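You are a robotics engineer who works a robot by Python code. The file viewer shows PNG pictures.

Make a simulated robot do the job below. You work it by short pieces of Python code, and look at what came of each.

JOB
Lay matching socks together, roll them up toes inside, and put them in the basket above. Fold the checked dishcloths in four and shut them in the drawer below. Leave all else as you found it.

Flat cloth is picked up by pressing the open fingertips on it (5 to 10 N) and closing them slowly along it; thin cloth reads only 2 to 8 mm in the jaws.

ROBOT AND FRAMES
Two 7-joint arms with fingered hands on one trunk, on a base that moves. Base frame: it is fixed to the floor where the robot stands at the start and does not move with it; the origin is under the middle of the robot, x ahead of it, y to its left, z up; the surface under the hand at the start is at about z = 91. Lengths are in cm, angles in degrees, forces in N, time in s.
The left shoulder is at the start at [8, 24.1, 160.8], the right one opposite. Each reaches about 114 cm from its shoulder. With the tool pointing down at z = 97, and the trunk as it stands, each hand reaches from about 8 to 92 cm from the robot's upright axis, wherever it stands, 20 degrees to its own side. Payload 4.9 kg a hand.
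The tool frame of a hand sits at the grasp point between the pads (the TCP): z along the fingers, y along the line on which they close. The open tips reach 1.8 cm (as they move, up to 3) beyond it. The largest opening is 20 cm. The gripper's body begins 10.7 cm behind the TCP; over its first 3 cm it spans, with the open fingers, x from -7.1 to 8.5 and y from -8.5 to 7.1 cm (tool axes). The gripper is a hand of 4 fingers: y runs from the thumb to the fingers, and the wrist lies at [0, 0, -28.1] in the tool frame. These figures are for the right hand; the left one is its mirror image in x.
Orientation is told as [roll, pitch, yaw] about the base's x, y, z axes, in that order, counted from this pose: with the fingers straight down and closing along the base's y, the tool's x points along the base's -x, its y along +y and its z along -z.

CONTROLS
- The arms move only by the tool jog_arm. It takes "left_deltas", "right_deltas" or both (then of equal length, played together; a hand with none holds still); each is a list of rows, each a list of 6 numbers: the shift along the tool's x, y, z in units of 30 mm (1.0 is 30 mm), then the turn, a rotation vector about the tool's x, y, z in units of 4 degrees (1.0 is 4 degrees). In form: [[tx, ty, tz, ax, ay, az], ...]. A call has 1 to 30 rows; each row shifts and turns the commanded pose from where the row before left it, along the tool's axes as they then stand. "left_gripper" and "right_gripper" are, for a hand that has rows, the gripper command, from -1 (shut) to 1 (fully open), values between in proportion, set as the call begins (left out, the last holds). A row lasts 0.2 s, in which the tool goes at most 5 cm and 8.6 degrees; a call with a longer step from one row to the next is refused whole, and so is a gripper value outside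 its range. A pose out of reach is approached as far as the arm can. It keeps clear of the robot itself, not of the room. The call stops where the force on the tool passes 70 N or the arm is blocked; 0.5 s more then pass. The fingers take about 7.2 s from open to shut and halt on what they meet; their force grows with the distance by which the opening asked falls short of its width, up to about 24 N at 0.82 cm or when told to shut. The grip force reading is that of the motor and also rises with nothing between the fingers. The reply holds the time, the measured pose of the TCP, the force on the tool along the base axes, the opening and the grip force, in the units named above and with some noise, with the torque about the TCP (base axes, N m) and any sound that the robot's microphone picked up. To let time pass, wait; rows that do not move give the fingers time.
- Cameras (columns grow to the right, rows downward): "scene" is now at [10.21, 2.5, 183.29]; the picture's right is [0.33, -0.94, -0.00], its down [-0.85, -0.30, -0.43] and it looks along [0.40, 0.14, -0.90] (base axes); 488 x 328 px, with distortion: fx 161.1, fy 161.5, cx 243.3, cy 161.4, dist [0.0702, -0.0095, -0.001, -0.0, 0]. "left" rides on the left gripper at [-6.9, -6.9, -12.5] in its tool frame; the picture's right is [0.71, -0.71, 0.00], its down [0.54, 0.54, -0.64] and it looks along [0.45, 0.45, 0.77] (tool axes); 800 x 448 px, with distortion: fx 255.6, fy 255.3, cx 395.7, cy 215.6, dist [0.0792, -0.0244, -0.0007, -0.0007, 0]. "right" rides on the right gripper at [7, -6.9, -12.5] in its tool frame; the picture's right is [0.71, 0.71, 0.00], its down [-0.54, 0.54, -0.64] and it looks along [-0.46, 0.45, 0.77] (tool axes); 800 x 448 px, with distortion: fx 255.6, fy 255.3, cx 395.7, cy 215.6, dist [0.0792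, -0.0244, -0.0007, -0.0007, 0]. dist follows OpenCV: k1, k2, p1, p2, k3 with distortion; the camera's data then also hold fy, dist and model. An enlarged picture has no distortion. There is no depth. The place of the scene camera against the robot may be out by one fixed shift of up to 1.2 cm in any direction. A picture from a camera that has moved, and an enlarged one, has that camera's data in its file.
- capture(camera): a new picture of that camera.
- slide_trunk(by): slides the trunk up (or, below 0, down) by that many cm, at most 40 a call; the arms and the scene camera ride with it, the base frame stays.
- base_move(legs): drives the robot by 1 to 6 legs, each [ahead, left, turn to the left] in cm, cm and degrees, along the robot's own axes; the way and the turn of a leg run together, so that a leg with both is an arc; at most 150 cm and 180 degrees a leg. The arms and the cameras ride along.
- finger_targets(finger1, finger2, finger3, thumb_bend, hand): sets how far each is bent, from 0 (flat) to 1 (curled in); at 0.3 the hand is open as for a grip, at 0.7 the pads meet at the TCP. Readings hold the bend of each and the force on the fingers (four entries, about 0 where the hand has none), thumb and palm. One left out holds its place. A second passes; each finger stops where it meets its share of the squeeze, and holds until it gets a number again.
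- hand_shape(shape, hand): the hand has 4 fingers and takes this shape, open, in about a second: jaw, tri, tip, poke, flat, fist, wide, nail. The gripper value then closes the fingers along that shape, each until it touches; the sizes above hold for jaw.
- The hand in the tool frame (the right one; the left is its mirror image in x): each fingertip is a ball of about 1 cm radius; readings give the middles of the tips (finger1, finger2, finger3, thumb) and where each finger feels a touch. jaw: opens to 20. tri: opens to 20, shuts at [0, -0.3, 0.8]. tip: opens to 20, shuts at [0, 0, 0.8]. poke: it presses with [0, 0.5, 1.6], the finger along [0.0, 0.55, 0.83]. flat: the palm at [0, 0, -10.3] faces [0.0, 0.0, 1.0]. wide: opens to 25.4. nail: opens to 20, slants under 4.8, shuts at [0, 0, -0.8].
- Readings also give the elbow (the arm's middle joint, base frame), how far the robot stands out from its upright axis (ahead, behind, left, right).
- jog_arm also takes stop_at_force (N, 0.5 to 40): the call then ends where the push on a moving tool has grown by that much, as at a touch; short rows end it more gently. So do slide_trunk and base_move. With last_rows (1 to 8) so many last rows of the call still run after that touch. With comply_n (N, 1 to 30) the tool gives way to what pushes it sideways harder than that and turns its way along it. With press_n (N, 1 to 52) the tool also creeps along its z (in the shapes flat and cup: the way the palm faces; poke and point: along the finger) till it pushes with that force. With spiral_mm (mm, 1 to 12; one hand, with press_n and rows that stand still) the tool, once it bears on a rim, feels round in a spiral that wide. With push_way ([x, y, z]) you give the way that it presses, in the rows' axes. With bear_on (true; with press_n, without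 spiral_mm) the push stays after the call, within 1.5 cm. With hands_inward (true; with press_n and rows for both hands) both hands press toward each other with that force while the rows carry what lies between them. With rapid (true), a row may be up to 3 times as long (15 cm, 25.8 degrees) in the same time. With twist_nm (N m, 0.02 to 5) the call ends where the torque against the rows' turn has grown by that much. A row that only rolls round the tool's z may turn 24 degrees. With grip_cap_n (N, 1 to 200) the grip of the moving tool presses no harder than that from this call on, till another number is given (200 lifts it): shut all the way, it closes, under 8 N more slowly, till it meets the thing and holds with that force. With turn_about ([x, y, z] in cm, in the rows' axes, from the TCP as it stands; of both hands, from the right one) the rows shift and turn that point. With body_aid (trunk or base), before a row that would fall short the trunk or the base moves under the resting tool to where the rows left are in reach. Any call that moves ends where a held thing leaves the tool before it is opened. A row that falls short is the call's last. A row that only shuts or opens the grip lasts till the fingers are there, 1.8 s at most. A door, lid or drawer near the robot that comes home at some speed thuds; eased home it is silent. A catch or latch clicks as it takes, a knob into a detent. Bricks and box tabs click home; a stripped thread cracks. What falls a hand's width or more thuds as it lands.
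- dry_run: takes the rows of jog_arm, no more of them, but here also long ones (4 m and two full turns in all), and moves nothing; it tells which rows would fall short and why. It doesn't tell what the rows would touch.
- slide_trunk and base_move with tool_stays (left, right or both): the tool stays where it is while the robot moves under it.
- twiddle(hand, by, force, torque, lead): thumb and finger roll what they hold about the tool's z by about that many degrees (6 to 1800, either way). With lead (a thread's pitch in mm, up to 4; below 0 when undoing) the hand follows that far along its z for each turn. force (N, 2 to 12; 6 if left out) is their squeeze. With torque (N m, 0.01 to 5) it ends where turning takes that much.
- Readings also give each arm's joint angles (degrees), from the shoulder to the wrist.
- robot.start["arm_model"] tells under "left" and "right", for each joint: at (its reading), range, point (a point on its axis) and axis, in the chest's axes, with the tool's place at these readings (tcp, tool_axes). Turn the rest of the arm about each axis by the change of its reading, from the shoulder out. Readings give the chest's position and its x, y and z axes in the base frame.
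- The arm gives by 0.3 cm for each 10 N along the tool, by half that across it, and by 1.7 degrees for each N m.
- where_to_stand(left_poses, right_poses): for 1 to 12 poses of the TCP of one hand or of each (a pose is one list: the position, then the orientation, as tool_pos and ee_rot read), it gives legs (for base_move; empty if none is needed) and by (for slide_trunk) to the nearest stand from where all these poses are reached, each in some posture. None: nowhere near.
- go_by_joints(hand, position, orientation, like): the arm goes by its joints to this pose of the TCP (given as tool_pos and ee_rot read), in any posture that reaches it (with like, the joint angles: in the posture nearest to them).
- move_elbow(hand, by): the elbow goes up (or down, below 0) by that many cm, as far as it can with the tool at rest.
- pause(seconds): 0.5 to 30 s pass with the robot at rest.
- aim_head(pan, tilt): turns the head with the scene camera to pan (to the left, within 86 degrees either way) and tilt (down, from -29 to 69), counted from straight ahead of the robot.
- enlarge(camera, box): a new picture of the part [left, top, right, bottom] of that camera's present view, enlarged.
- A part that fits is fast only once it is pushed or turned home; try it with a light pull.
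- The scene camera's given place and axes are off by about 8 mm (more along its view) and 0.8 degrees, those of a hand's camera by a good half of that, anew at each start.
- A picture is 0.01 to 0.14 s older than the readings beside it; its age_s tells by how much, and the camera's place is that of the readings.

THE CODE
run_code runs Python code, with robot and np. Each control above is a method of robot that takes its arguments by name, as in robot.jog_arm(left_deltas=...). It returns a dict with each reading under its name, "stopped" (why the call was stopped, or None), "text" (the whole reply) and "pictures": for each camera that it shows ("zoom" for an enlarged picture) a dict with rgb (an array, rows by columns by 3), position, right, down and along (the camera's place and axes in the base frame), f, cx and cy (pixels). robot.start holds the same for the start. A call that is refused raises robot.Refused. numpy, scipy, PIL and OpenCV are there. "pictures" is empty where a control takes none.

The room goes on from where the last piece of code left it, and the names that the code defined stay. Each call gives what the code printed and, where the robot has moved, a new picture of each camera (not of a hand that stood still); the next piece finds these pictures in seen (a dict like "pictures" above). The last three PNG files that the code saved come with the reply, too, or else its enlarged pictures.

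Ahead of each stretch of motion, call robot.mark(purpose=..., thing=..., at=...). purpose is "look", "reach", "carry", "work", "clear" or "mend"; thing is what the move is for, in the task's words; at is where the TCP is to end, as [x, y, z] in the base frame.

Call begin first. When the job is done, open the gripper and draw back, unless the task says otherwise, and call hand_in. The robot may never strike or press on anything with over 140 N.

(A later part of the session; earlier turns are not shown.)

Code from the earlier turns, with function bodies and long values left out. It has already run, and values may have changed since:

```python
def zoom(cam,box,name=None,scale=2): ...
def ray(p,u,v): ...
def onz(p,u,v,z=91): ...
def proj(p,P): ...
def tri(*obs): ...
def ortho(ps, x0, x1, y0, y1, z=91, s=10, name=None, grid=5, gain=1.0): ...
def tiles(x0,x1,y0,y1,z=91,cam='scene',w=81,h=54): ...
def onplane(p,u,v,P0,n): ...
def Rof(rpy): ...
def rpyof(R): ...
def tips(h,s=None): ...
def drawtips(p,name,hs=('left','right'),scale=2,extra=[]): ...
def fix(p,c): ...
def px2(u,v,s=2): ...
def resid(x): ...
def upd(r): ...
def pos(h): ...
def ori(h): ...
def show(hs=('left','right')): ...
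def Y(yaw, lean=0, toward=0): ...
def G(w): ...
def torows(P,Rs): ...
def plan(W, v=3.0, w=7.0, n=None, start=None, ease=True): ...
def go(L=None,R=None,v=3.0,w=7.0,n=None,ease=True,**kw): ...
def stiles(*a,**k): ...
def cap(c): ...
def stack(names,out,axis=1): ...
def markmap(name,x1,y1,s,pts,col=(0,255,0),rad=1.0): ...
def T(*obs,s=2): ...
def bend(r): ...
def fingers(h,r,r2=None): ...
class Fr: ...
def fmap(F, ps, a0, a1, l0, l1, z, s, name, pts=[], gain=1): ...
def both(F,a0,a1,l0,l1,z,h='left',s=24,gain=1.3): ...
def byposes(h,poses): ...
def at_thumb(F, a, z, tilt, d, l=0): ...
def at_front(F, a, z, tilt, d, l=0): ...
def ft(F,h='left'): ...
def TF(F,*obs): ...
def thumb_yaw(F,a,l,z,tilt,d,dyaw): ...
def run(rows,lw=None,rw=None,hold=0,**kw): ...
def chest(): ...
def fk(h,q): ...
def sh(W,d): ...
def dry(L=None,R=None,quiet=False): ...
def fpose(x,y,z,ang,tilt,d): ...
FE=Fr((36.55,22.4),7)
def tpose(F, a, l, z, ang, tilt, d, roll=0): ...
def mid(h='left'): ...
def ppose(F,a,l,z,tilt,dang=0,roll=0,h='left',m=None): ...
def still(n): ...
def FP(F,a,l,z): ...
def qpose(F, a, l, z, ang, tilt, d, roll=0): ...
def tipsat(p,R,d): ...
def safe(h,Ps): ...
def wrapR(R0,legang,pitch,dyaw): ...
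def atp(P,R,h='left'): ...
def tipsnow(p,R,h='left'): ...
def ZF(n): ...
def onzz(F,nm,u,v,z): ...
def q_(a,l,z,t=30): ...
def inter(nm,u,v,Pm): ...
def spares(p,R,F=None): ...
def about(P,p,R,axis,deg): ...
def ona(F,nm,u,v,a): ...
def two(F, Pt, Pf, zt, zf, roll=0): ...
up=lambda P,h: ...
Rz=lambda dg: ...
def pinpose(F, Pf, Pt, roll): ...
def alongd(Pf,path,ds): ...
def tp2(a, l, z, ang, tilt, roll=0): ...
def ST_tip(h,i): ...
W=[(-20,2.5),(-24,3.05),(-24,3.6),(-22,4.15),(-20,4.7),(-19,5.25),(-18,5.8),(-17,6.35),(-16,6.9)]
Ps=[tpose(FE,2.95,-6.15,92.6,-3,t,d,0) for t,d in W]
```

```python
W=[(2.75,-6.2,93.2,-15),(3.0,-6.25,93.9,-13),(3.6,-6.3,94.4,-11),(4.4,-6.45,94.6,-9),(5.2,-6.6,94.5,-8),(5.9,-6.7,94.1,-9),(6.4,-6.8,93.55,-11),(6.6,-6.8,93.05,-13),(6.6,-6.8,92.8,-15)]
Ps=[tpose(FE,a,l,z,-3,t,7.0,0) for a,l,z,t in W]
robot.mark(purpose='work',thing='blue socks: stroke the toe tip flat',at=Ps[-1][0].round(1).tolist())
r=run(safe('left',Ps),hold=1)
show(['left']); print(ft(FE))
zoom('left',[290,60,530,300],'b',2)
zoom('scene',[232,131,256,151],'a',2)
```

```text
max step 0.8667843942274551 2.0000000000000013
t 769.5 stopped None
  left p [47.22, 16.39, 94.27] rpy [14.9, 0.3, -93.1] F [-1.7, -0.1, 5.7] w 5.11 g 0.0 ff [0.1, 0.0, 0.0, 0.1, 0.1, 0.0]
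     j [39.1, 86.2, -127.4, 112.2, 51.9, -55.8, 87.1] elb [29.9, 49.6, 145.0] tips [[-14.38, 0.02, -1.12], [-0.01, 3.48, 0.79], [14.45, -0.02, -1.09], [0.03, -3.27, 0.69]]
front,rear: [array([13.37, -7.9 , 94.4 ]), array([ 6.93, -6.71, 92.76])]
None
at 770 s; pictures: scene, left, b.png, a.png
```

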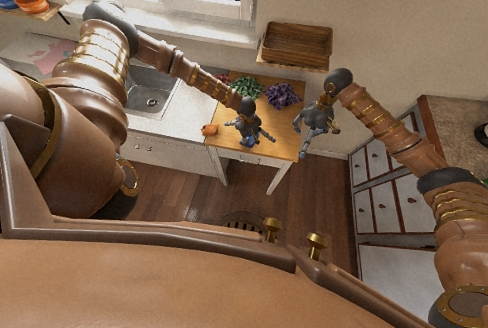

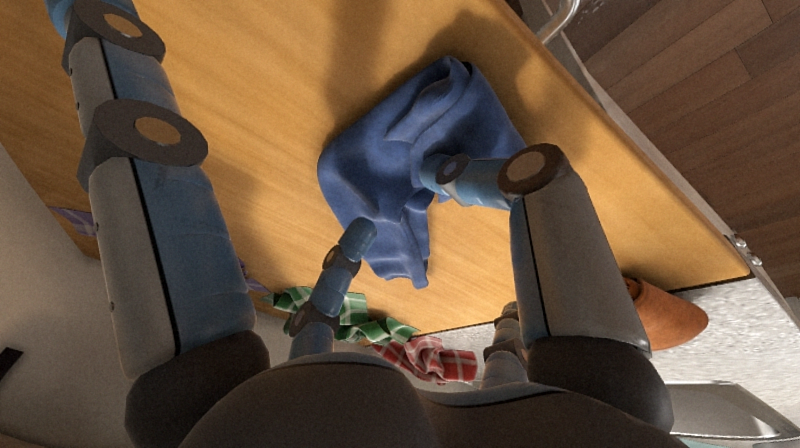

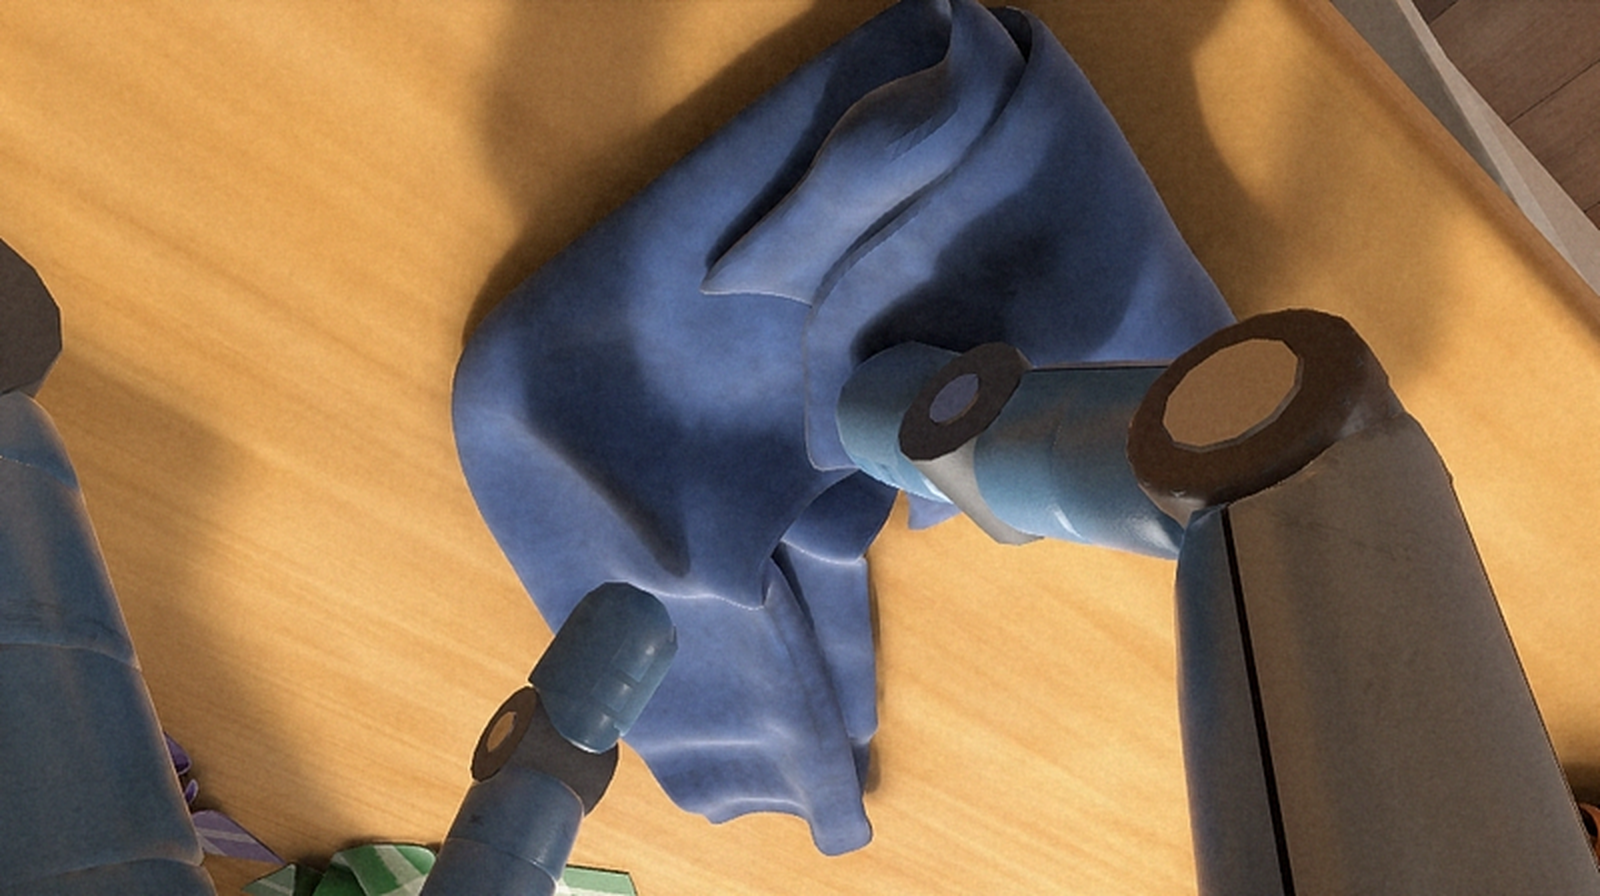

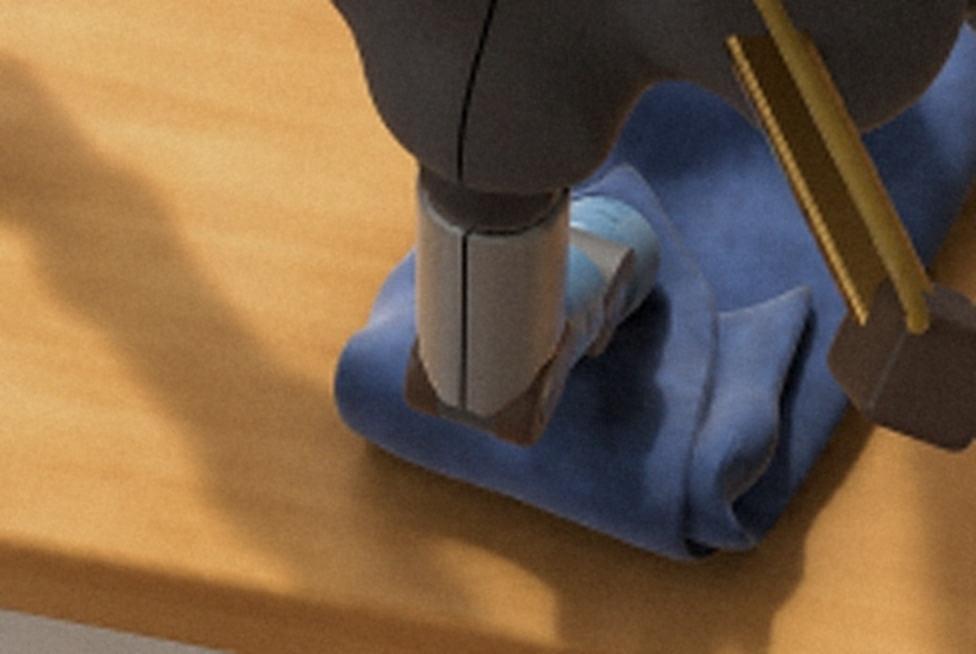

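```python
for nm,(u,v,z) in dict(LfoldR=(700,555,92),LfoldL=(340,410,92.3),UfoldR=(750,545,92),L1=(625,165,92.6),U1=(806,288,92.6)).items():
    print(nm,np.round(onzz(FE,'a',u,v,z),1))
for nm,(u,v,z) in dict(L1=(812,465,92.6),L2=(912,527,92.8),U1=(702,290,92.6),heel=(455,390,91.8),instepU=(778,550,92),instepL=(865,555,92)).items():
    print('b',nm,np.round(onzz(FE,'b',u,v,z),1))
# front finger path (a,l,z,tilt,d)
W=[(13.3,-7.9,95.2,-13,7.2),(12.8,-7.85,96.0,-11,7.7),(11.3,-7.7,96.6,-9,8.2),(9.0,-7.5,96.9,-9,8.75),(6.7,-7.3,96.9,-10,9.3),(4.9,-7.15,96.5,-13,9.5),(3.9,-7.1,95.7,-17,9.5),(3.7,-7.1,95.0,-20,9.5)]
Ps=[qpose(FE,a,l,z,-3,t,d,0.5*i) for i,(a,l,z,t,d) in enumerate(W)]
for p,w in zip(Ps,W): print(np.round(FE.of(p[0]+p[1]@np.array([0,-w[4]/2,.8])),1))
robot.mark(purpose='reach',thing='blue socks: finger over the packet for the second half turn',at=Ps[-1][0].round(1).tolist())
r=run(safe('left',Ps),lw=7.55,hold=1)
show(['left']); print(ft(FE))
zoom('left',[270,120,490,340],'b',2)
zoom('scene',[222,118,267,162],'a',2)
```

```text
LfoldR [ 1.6 -9.8 92. ]
LfoldL [ 2.9 -3.2 92.3]
UfoldR [  2.  -10.6  92. ]
L1 [ 8.6 -7.1 92.6]
U1 [  6.8 -10.7  92.6]
b L1 [ 9.  -6.8 92.6]
b L2 [ 8.8 -4.7 92.8]
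b U1 [  7.4 -10.   92.6]
b heel [ 12.8 -12.3  91.8]
b instepU [11.9 -5.6 92. ]
b instepL [10.8 -4.3 92. ]
[ 6.4 -6.7 93.6]
[ 5.4 -6.5 94.5]
[ 3.3 -6.3 95.3]
[ 0.5 -6.  95.5]
[-2.3 -5.7 95.3]
[-4.2 -5.5 94.4]
[-5.  -5.4 92.9]
[-5.1 -5.4 91.8]
max step 2.5921393145243954 4.031116278710174
t 771.6 stopped None
  left p [36.38, 16.16, 93.85] rpy [20.5, 3.6, -92.7] F [-1.2, -0.8, 0.5] w 7.56 g 0.0 ff [0.0, 0.1, 0.1, 0.1, 0.0, 0.1]
     j [40.7, 82.1, -134.1, 127.7, 31.8, -70.0, 105.0] elb [28.5, 50.5, 141.5] tips [[-14.38, 0.02, -1.12], [0.02, 4.68, 0.84], [14.45, -0.02, -1.09], [0.0, -4.8, 0.8]]
front,rear: [array([ 3.68, -6.99, 94.7 ]), array([-5.06, -5.31, 91.42])]
None
at 772 s; pictures: scene, left, b.png, a.png
```

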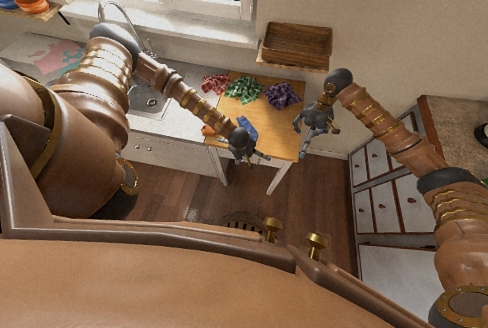

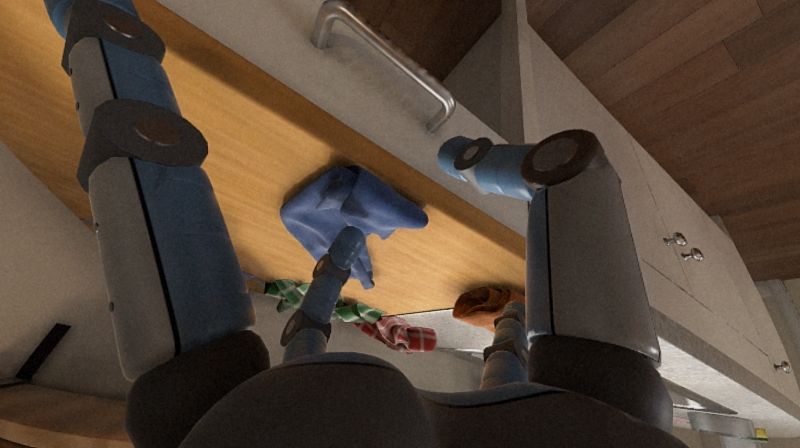

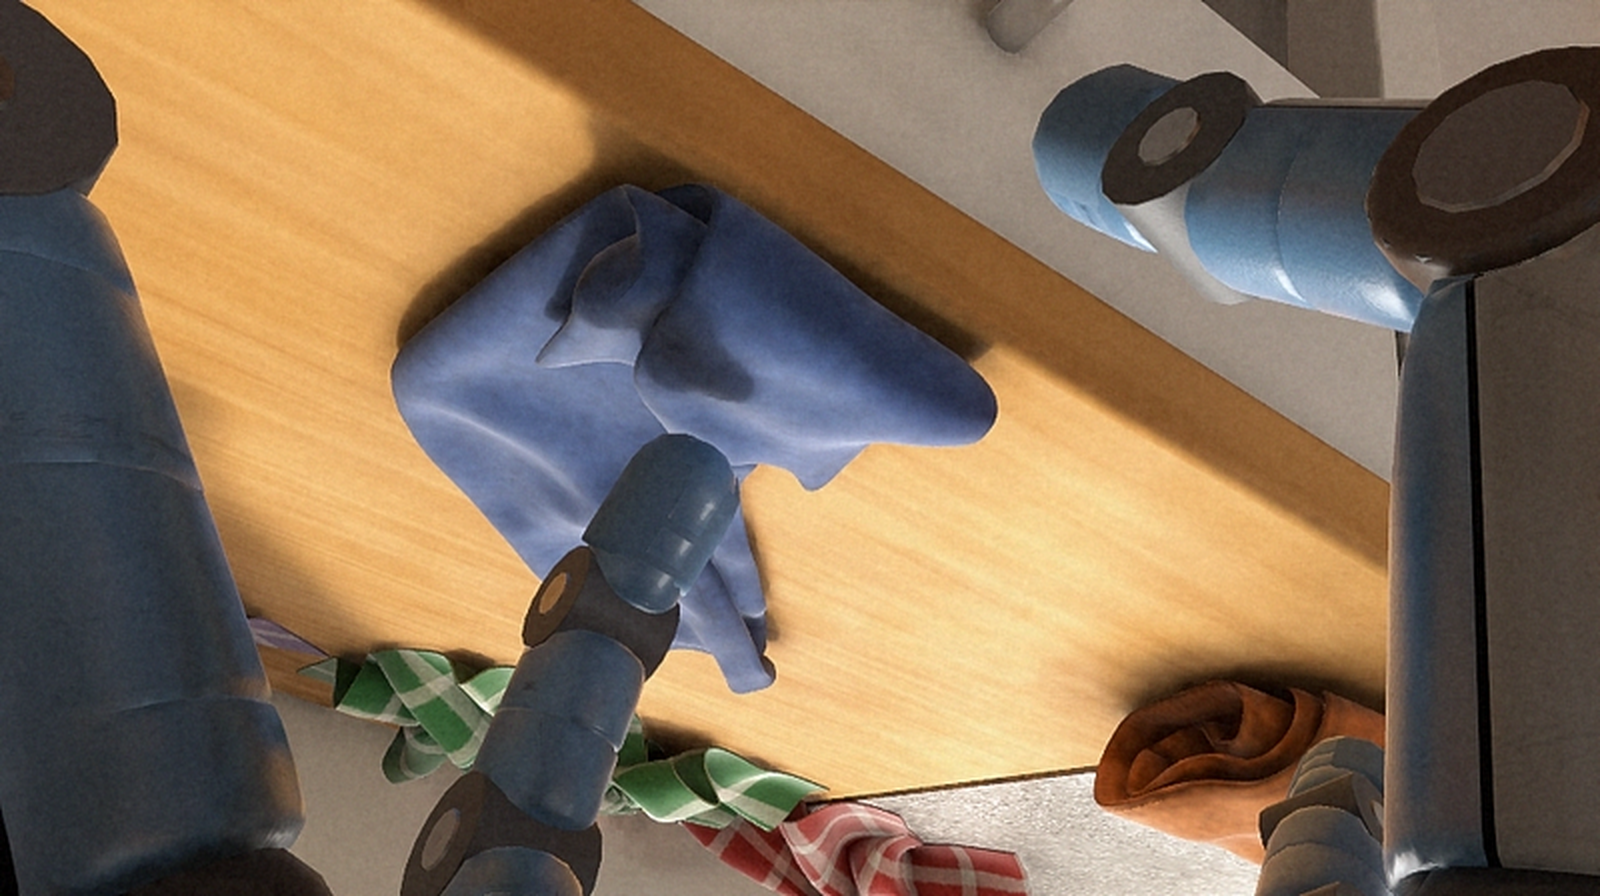

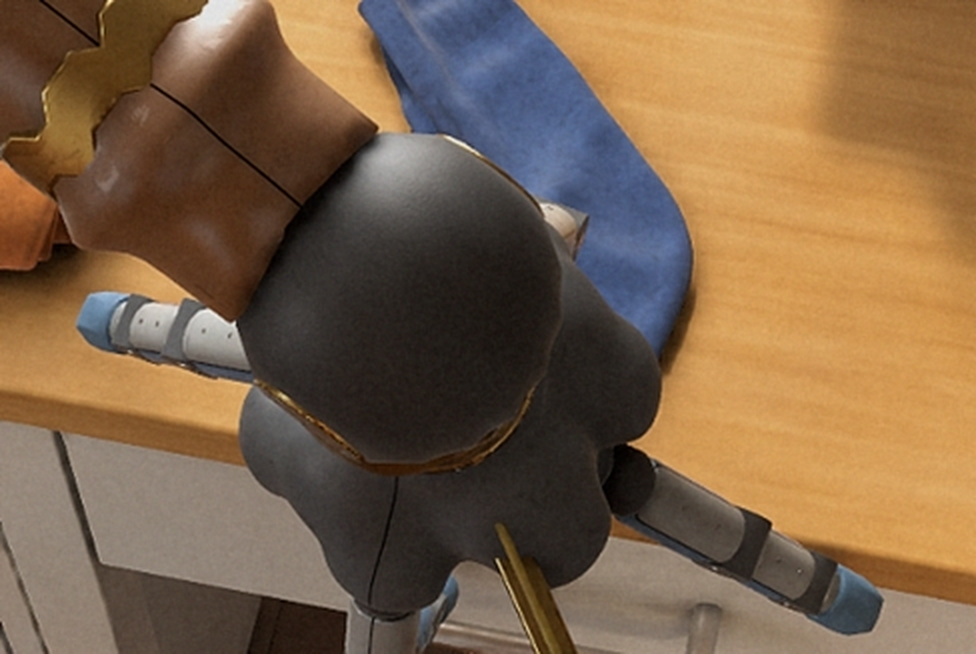

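```python
W=[(4.2,-7.15,94.0,-21),(4.9,-7.3,93.35,-22),(5.5,-7.45,92.9,-22),(5.8,-7.5,92.6,-22),(5.8,-7.5,92.5,-22)]
Ps=[qpose(FE,a,l,z,-3,t,9.5,4) for a,l,z,t in W]
robot.mark(purpose='work',thing='blue socks: draw the packet to the edge',at=qpose(FE,0.95,-7.2,92.5,-3,-42,5.1,5)[0].round(1).tolist())
r=run(safe('left',Ps),hold=1)
show(['left']); print(ft(FE))
zoom('left',[270,120,490,340],'c',2)
if not r['bad'] and 2<r['left_force'][2]<14 if 'left_force' in r else False:
    pass
print([k for k in r if k!='text'])
```

```text
max step 1.03601114297152 0.9999999999999964
t 773.3 stopped None
  left p [38.55, 15.86, 91.66] rpy [22.2, 3.6, -92.9] F [-2.8, -1.2, 3.6] w 7.64 g 0.0 ff [0.0, 0.0, 0.1, 0.1, 0.1, 0.0]
     j [39.7, 80.3, -134.9, 123.4, 29.2, -68.2, 104.5] elb [28.7, 49.7, 140.1] tips [[-14.38, 0.02, -1.12], [0.02, 4.68, 0.84], [14.45, -0.02, -1.09], [0.0, -4.8, 0.8]]
front,rear: [array([ 5.76, -7.58, 92.65]), array([-2.86, -5.86, 89.11])]
None
['stopped', 'clock', 'left_tool_pos', 'left_ee_rot', 'left_wrist_force', 'left_moment', 'left_width', 'left_grip_force', 'left_shape', 'left_bend', 'left_finger forces', 'left_fingertips', 'left_joint angles', 'left_elbow', 'right_tool_pos', 'right_ee_rot', 'right_wrist_force', 'right_moment', 'right_width', 'right_grip_force', 'right_shape', 'right_bend', 'right_finger forces', 'right_fingertips', 'right_joint angles', 'right_elbow', "left joints allow a turn about the tool's z of", 'trunk travel left (down, up)', 'robot x, y, heading', 'stands out', 'chest position', 'chest axes', 'head pan, tilt', 'pictures', 'bad']
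at 773 s; pictures: scene, left, c.png
```

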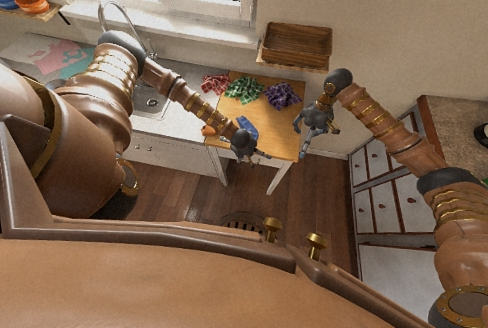

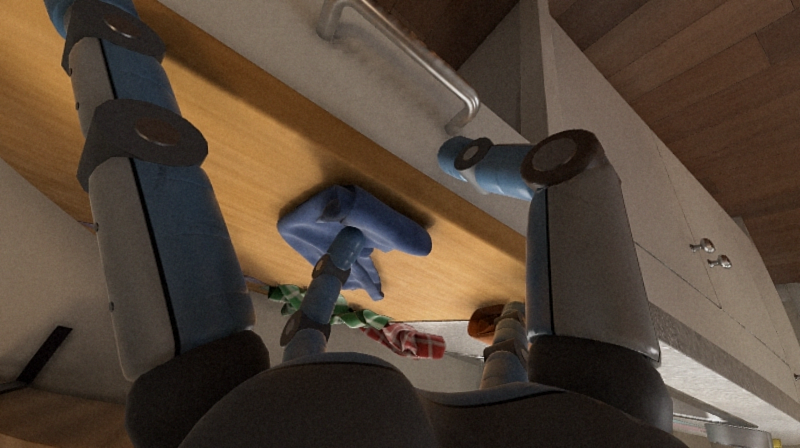

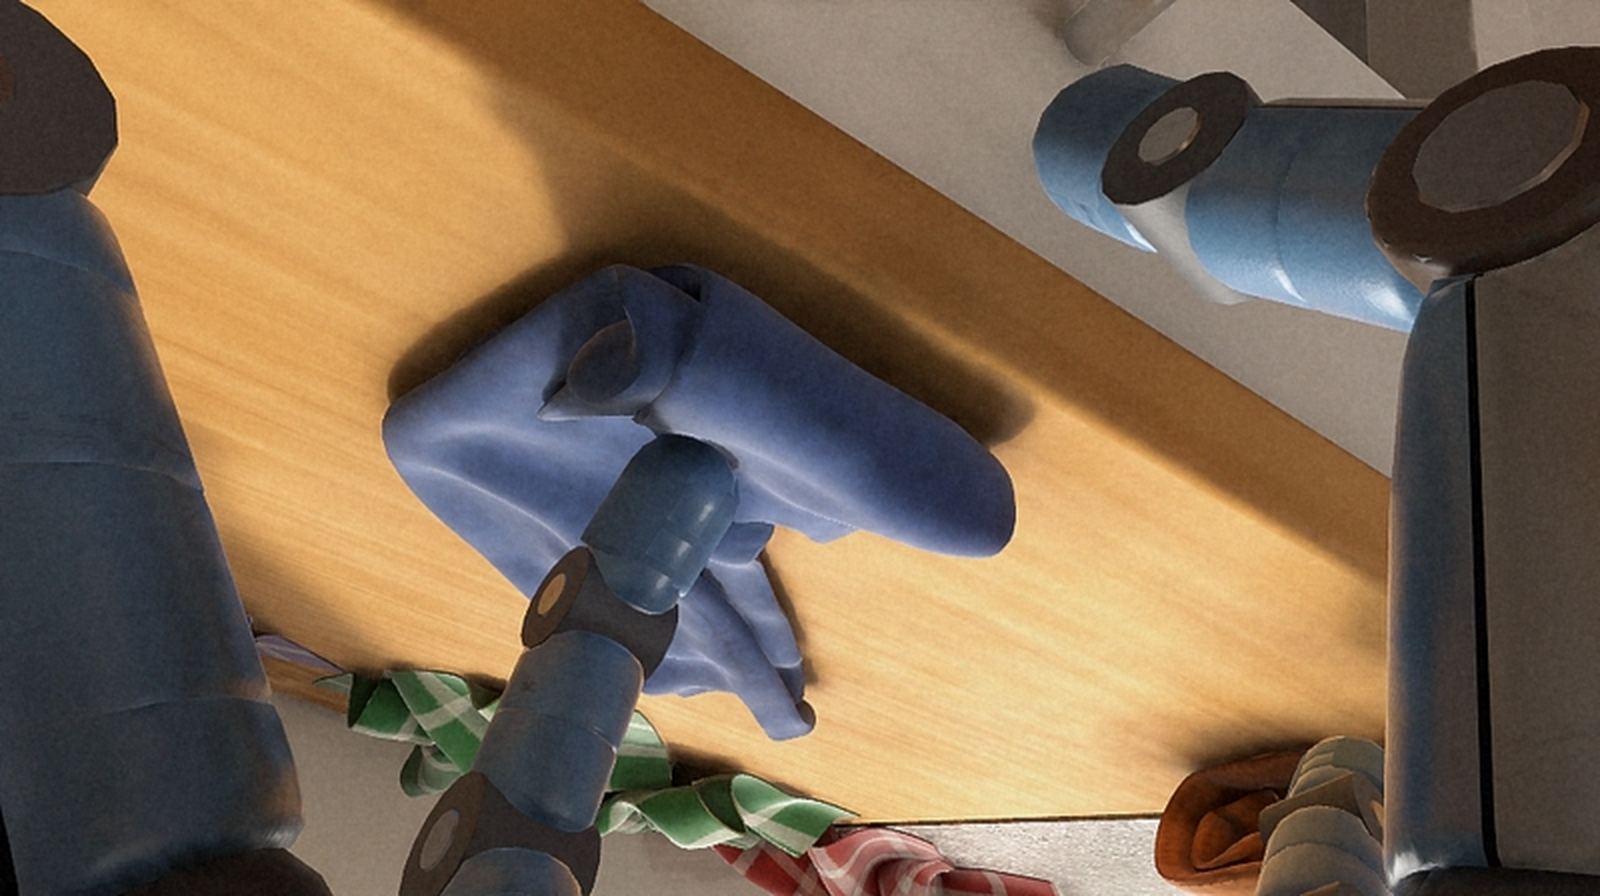

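```python
for nm,(u,v,z) in dict(R=(690,267,91.9),L=(1012,500,92.2)).items(): print(nm,np.round(onzz(FE,'c',u,v,z),1))
aa=np.linspace(5.8,0.9,9)[1:]; tt=[-22,-23,-24.5,-27,-30,-34,-38,-42]; dd=np.linspace(9.5,5.1,9)[1:]
Ps=[qpose(FE,a,-7.5+0.04*i,92.5,-3,t,d,4+i/7) for i,(a,t,d) in enumerate(zip(aa,tt,dd))]
for p,d in zip(Ps,dd): print(np.round(FE.of(p[0]+p[1]@np.array([0,-d/2,.8])),1),np.round(spares(*p),1).tolist())
r=run(safe('left',Ps),lw=3.2,hold=1)
show(['left']); print(ft(FE))
zoom('left',[290,100,510,320],'b',2)
zoom('scene',[222,118,267,162],'a',2)
```

```text
R [ 0.8 -9.6 91.9]
L [ 1.9 -3.  92.2]
[-2.9 -5.8 89.2] [[-2.2, -21.0, 91.8], [2.9, 7.7, 93.8]]
[-3.  -5.9 89.2] [[-2.6, -21.0, 91.7], [2.5, 7.7, 93.8]]
[-3.  -5.9 89.3] [[-2.9, -21.0, 91.7], [2.1, 7.7, 93.9]]
[-3.  -6.  89.2] [[-3.3, -21.0, 91.6], [1.7, 7.7, 93.8]]
[-3.  -6.1 89.1] [[-3.7, -21.0, 91.5], [1.4, 7.7, 93.8]]
[-2.9 -6.1 89. ] [[-4.1, -21.0, 91.3], [1.0, 7.7, 93.7]]
[-2.8 -6.2 89. ] [[-4.5, -21.0, 91.2], [0.6, 7.7, 93.7]]
[-2.8 -6.3 89.1] [[-4.9, -21.0, 91.1], [0.2, 7.7, 93.6]]
max step 0.3885037700388654 4.00254917192553
t 775.9 stopped None
  left p [35.96, 15.66, 91.38] rpy [42.1, 5.1, -93.0] F [1.4, -1.9, 4.2] w 3.53 g 5.1 ff [0.0, 0.1, 0.1, 0.1, 0.1, 0.1]
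     j [40.1, 72.1, -146.0, 127.3, -2.5, -84.8, 116.2] elb [26.5, 49.1, 133.5] tips [[-13.39, -0.01, -0.28], [0.01, 2.62, 0.62], [13.41, 0.04, -0.23], [0.01, -1.87, 0.55]]
front,rear: [array([ 0.9 , -7.13, 92.67]), array([-2.38, -6.29, 89.73])]
None
at 776 s; pictures: scene, left, b.png, a.png
```

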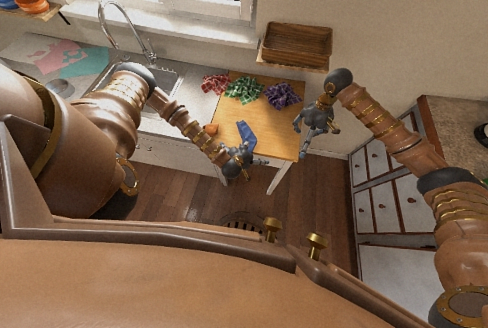

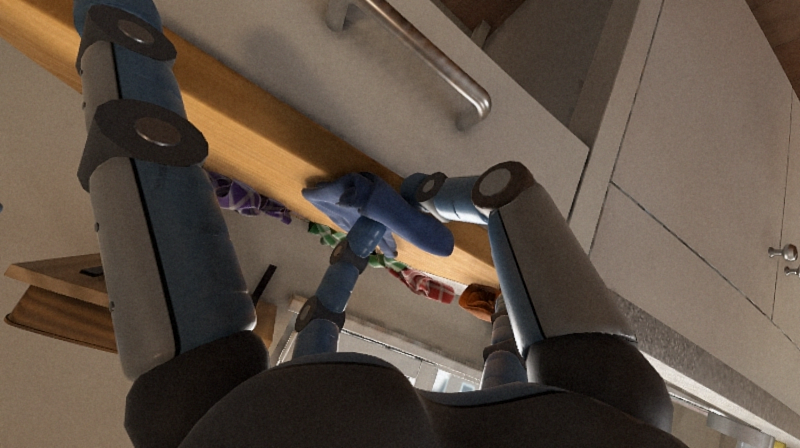

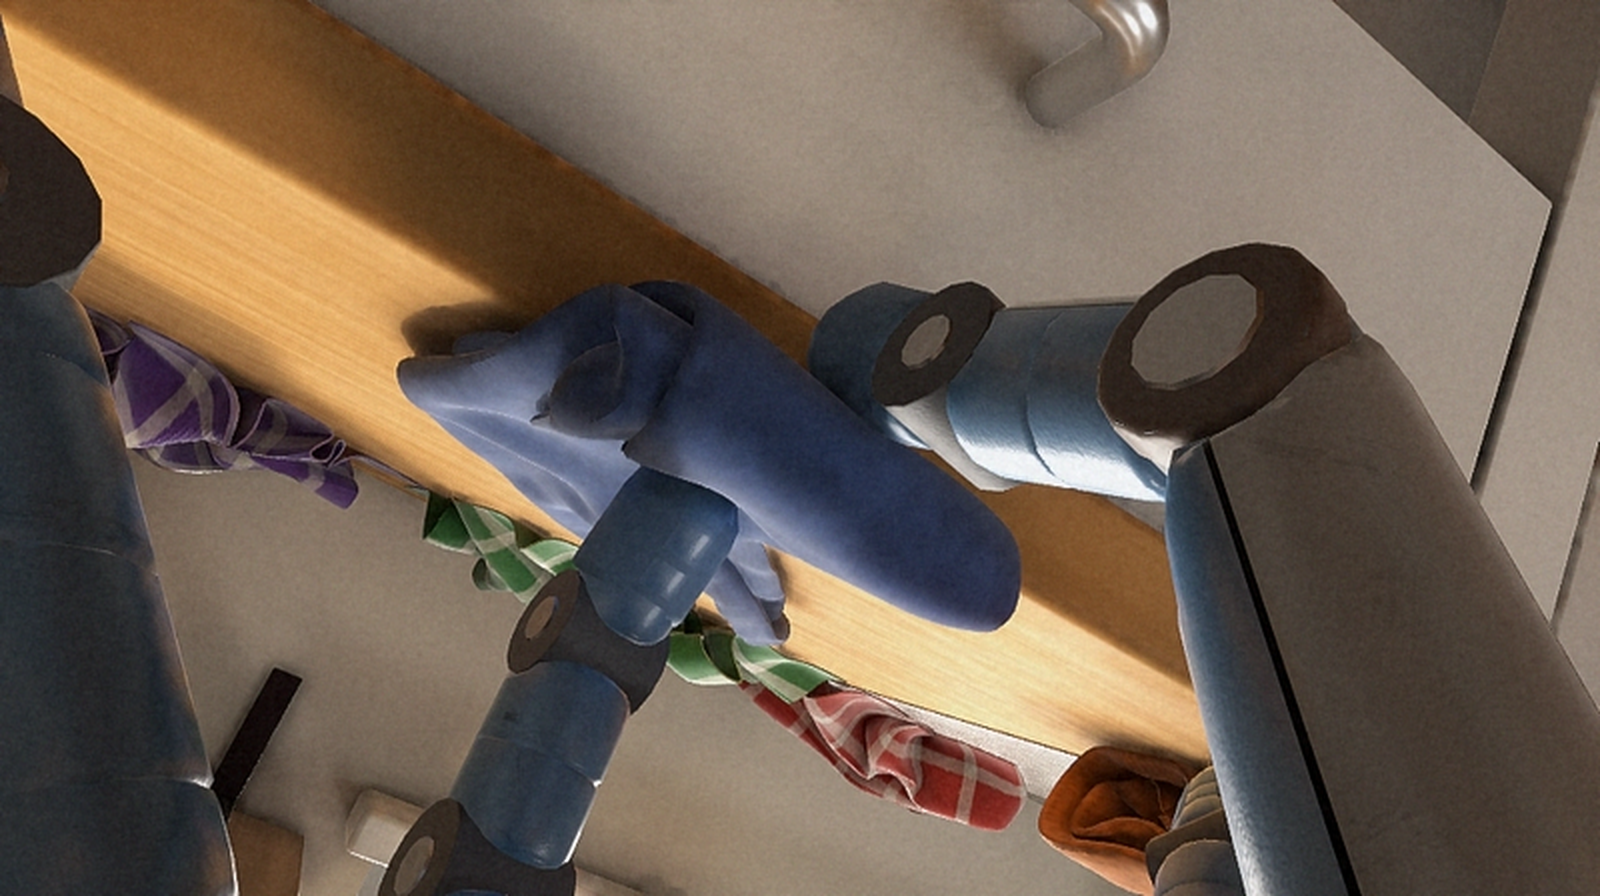

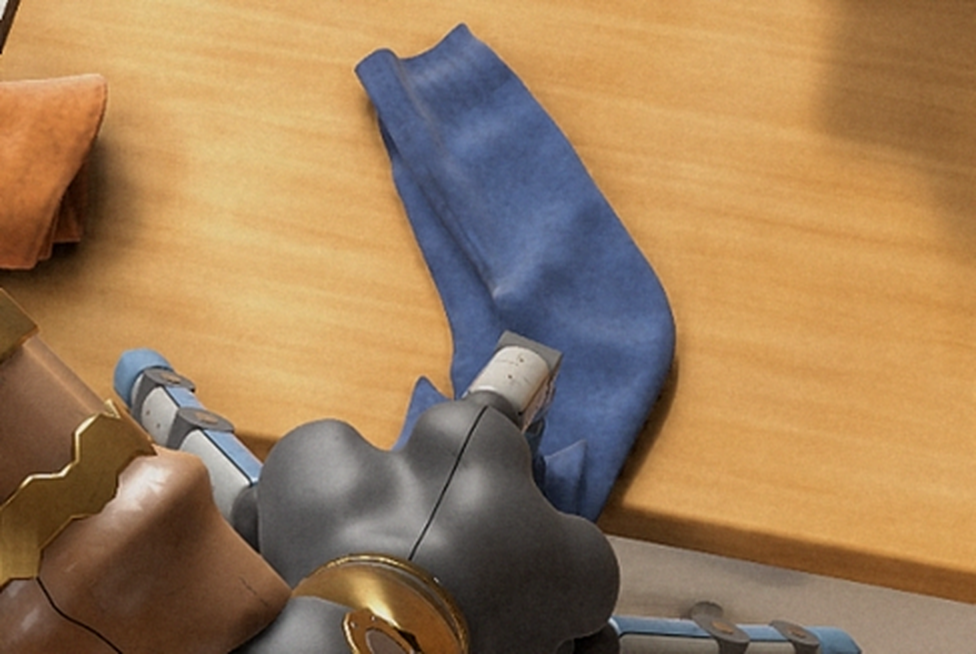

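```python
W=[(-39.5,4.2),(-36,3.7),(-32.5,3.2),(-29,2.8),(-29,2.8)]
Ps=[qpose(FE,0.95,-7.15,92.6+0.03*i,-3,t,d,4.5) for i,(t,d) in enumerate(W)]
robot.mark(purpose='work',thing='blue socks: pinch the packet',at=Ps[-1][0].round(1).tolist())
r=run(safe('left',Ps),lw=0.9)
print(ft(FE))
r=robot.finger_targets(hand='left',finger1=0,finger3=0,finger2=0.725,thumb_bend=0.73); upd(r)
show(['left']); print(ft(FE))
zoom('left',[290,100,510,320],'b',2)
fmap(FE,stiles(30,66,2,36),-6,26,-16,6,91.8,30,'o2',tips('left'),1.6)
```

```text
max step 0.5813907120071015 3.5000000000000058
front,rear: [array([ 0.83, -7.17, 93.13]), array([-1.51, -6.61, 91.65])]
None
t 779.2 stopped None
  left p [36.67, 15.48, 92.63] rpy [28.8, 4.6, -93.1] F [-2.0, -1.2, 0.5] w 11.48 g 0.1 ff [0.1, 0.0, 0.1, 0.0, 0.0, 0.0]
     j [40.0, 78.0, -137.8, 128.0, 18.6, -75.9, 109.6] elb [28.1, 49.7, 138.2] tips [[-12.9, -0.02, -0.24], [-0.05, 1.83, 0.7], [13.12, -0.11, -0.2], [0.02, -0.67, 0.64]]
front,rear: [array([ 1.17, -7.29, 92.89]), array([-0.98, -6.74, 91.75])]
None
at 779 s; pictures: scene, left, b.png, o2.png
```

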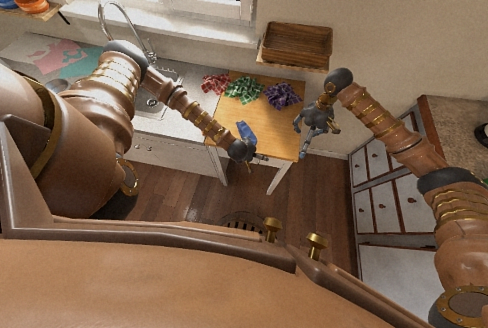

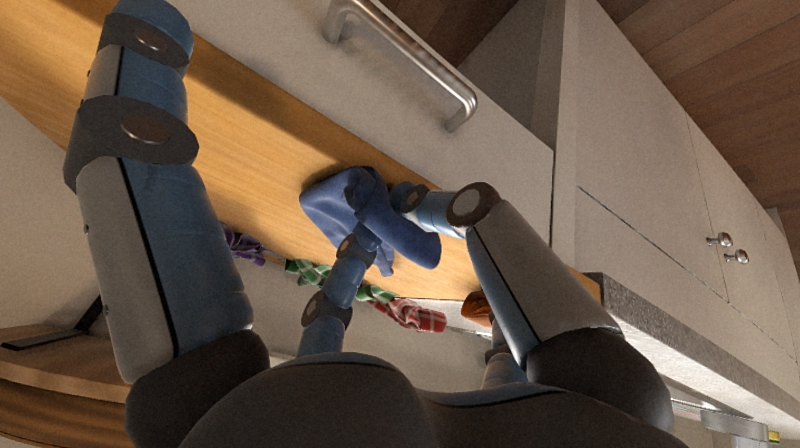

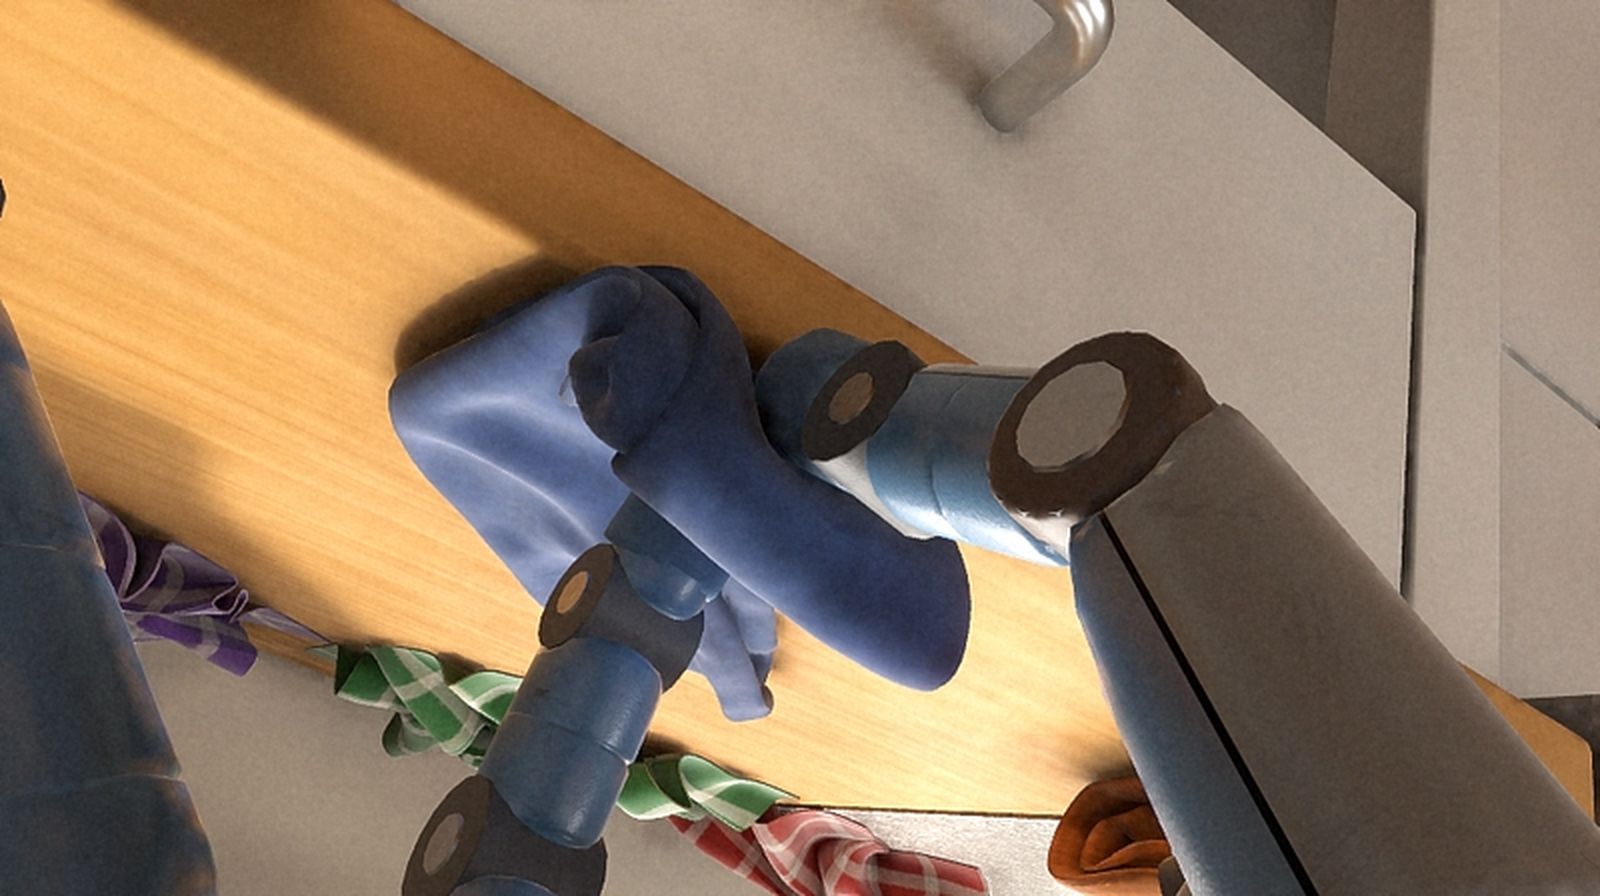

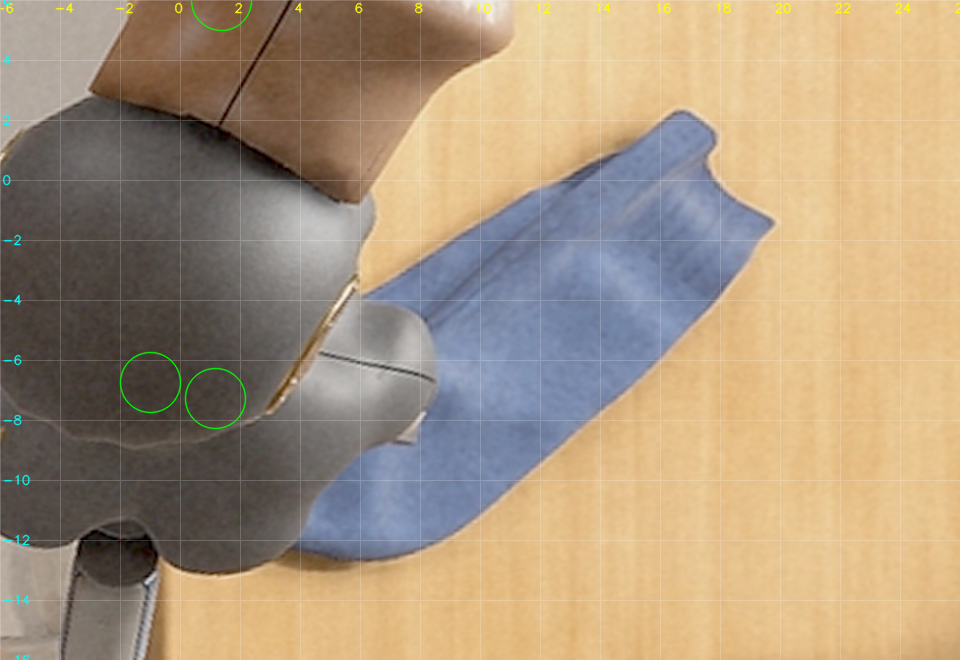

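```python
print(FE.of(pos('left')+ori('left')@mid('left')))
W=[(0.15,-7.0,93.0,-26,-10,4),(0.4,-7.0,93.9,-20,-9,3),(0.9,-7.1,94.9,-13,-7,2),(1.5,-7.2,95.8,-6,-5,1),(2.3,-7.3,96.3,1.5,-2.5,0),(3.1,-7.3,96.4,9,0,0),(3.9,-7.3,96.2,16,3,0),(4.7,-7.2,95.8,23,6,0),(5.4,-7.1,95.3,30,9,0),(5.9,-7.0,94.9,37,12,0),(6.3,-6.9,94.6,43,14,0)]
Ps=[ppose(FE,*w) for w in W]
rows=safe('left',Ps)
d_=robot.dry_run(left_deltas=rows['left']); print(d_['text'][:200])
if 'every row' in d_['text']:
    robot.mark(purpose='work',thing='blue socks: second half turn',at=Ps[-1][0].round(1).tolist())
    r=run(rows,hold=1)
    show(['left']); print(ft(FE))
    zoom('left',[270,90,510,330],'b',2)
    zoom('scene',[222,118,267,162],'a',2)
    zoom('right',[470,170,640,330],'c',2)
```

```text
[ 0.1  -7.02 92.32]
max step 1.230986202496885 7.988537780756286
every row is in reach
left fingertips at the last pose, as now bent (base frame): [[48.5, 4.3, 95.6], [44.5, 16.6, 93.7], [39.2, 28.5, 95.6], [42.9, 16.0, 95.5]]
t 782.1 stopped None
  left p [43.66, 16.4, 95.45] rpy [-43.0, 0.0, -69.3] F [-0.5, -0.5, 2.6] w 12.58 g 0.1 ff [0.0, 0.0, 0.1, 0.1, 0.1, 0.1]
     j [32.7, 73.7, -114.3, 68.4, 119.3, -86.4, 51.2] elb [31.1, 43.8, 136.3] tips [[-13.97, -0.01, -1.0], [-0.03, 1.74, 1.03], [13.97, 0.04, -1.0], [0.02, -0.67, 0.64]]
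front,rear: [array([ 6.89, -6.72, 93.51]), array([ 5.42, -7.02, 95.44])]
None
at 782 s; pictures: scene, left, b.png, a.png, c.png
```

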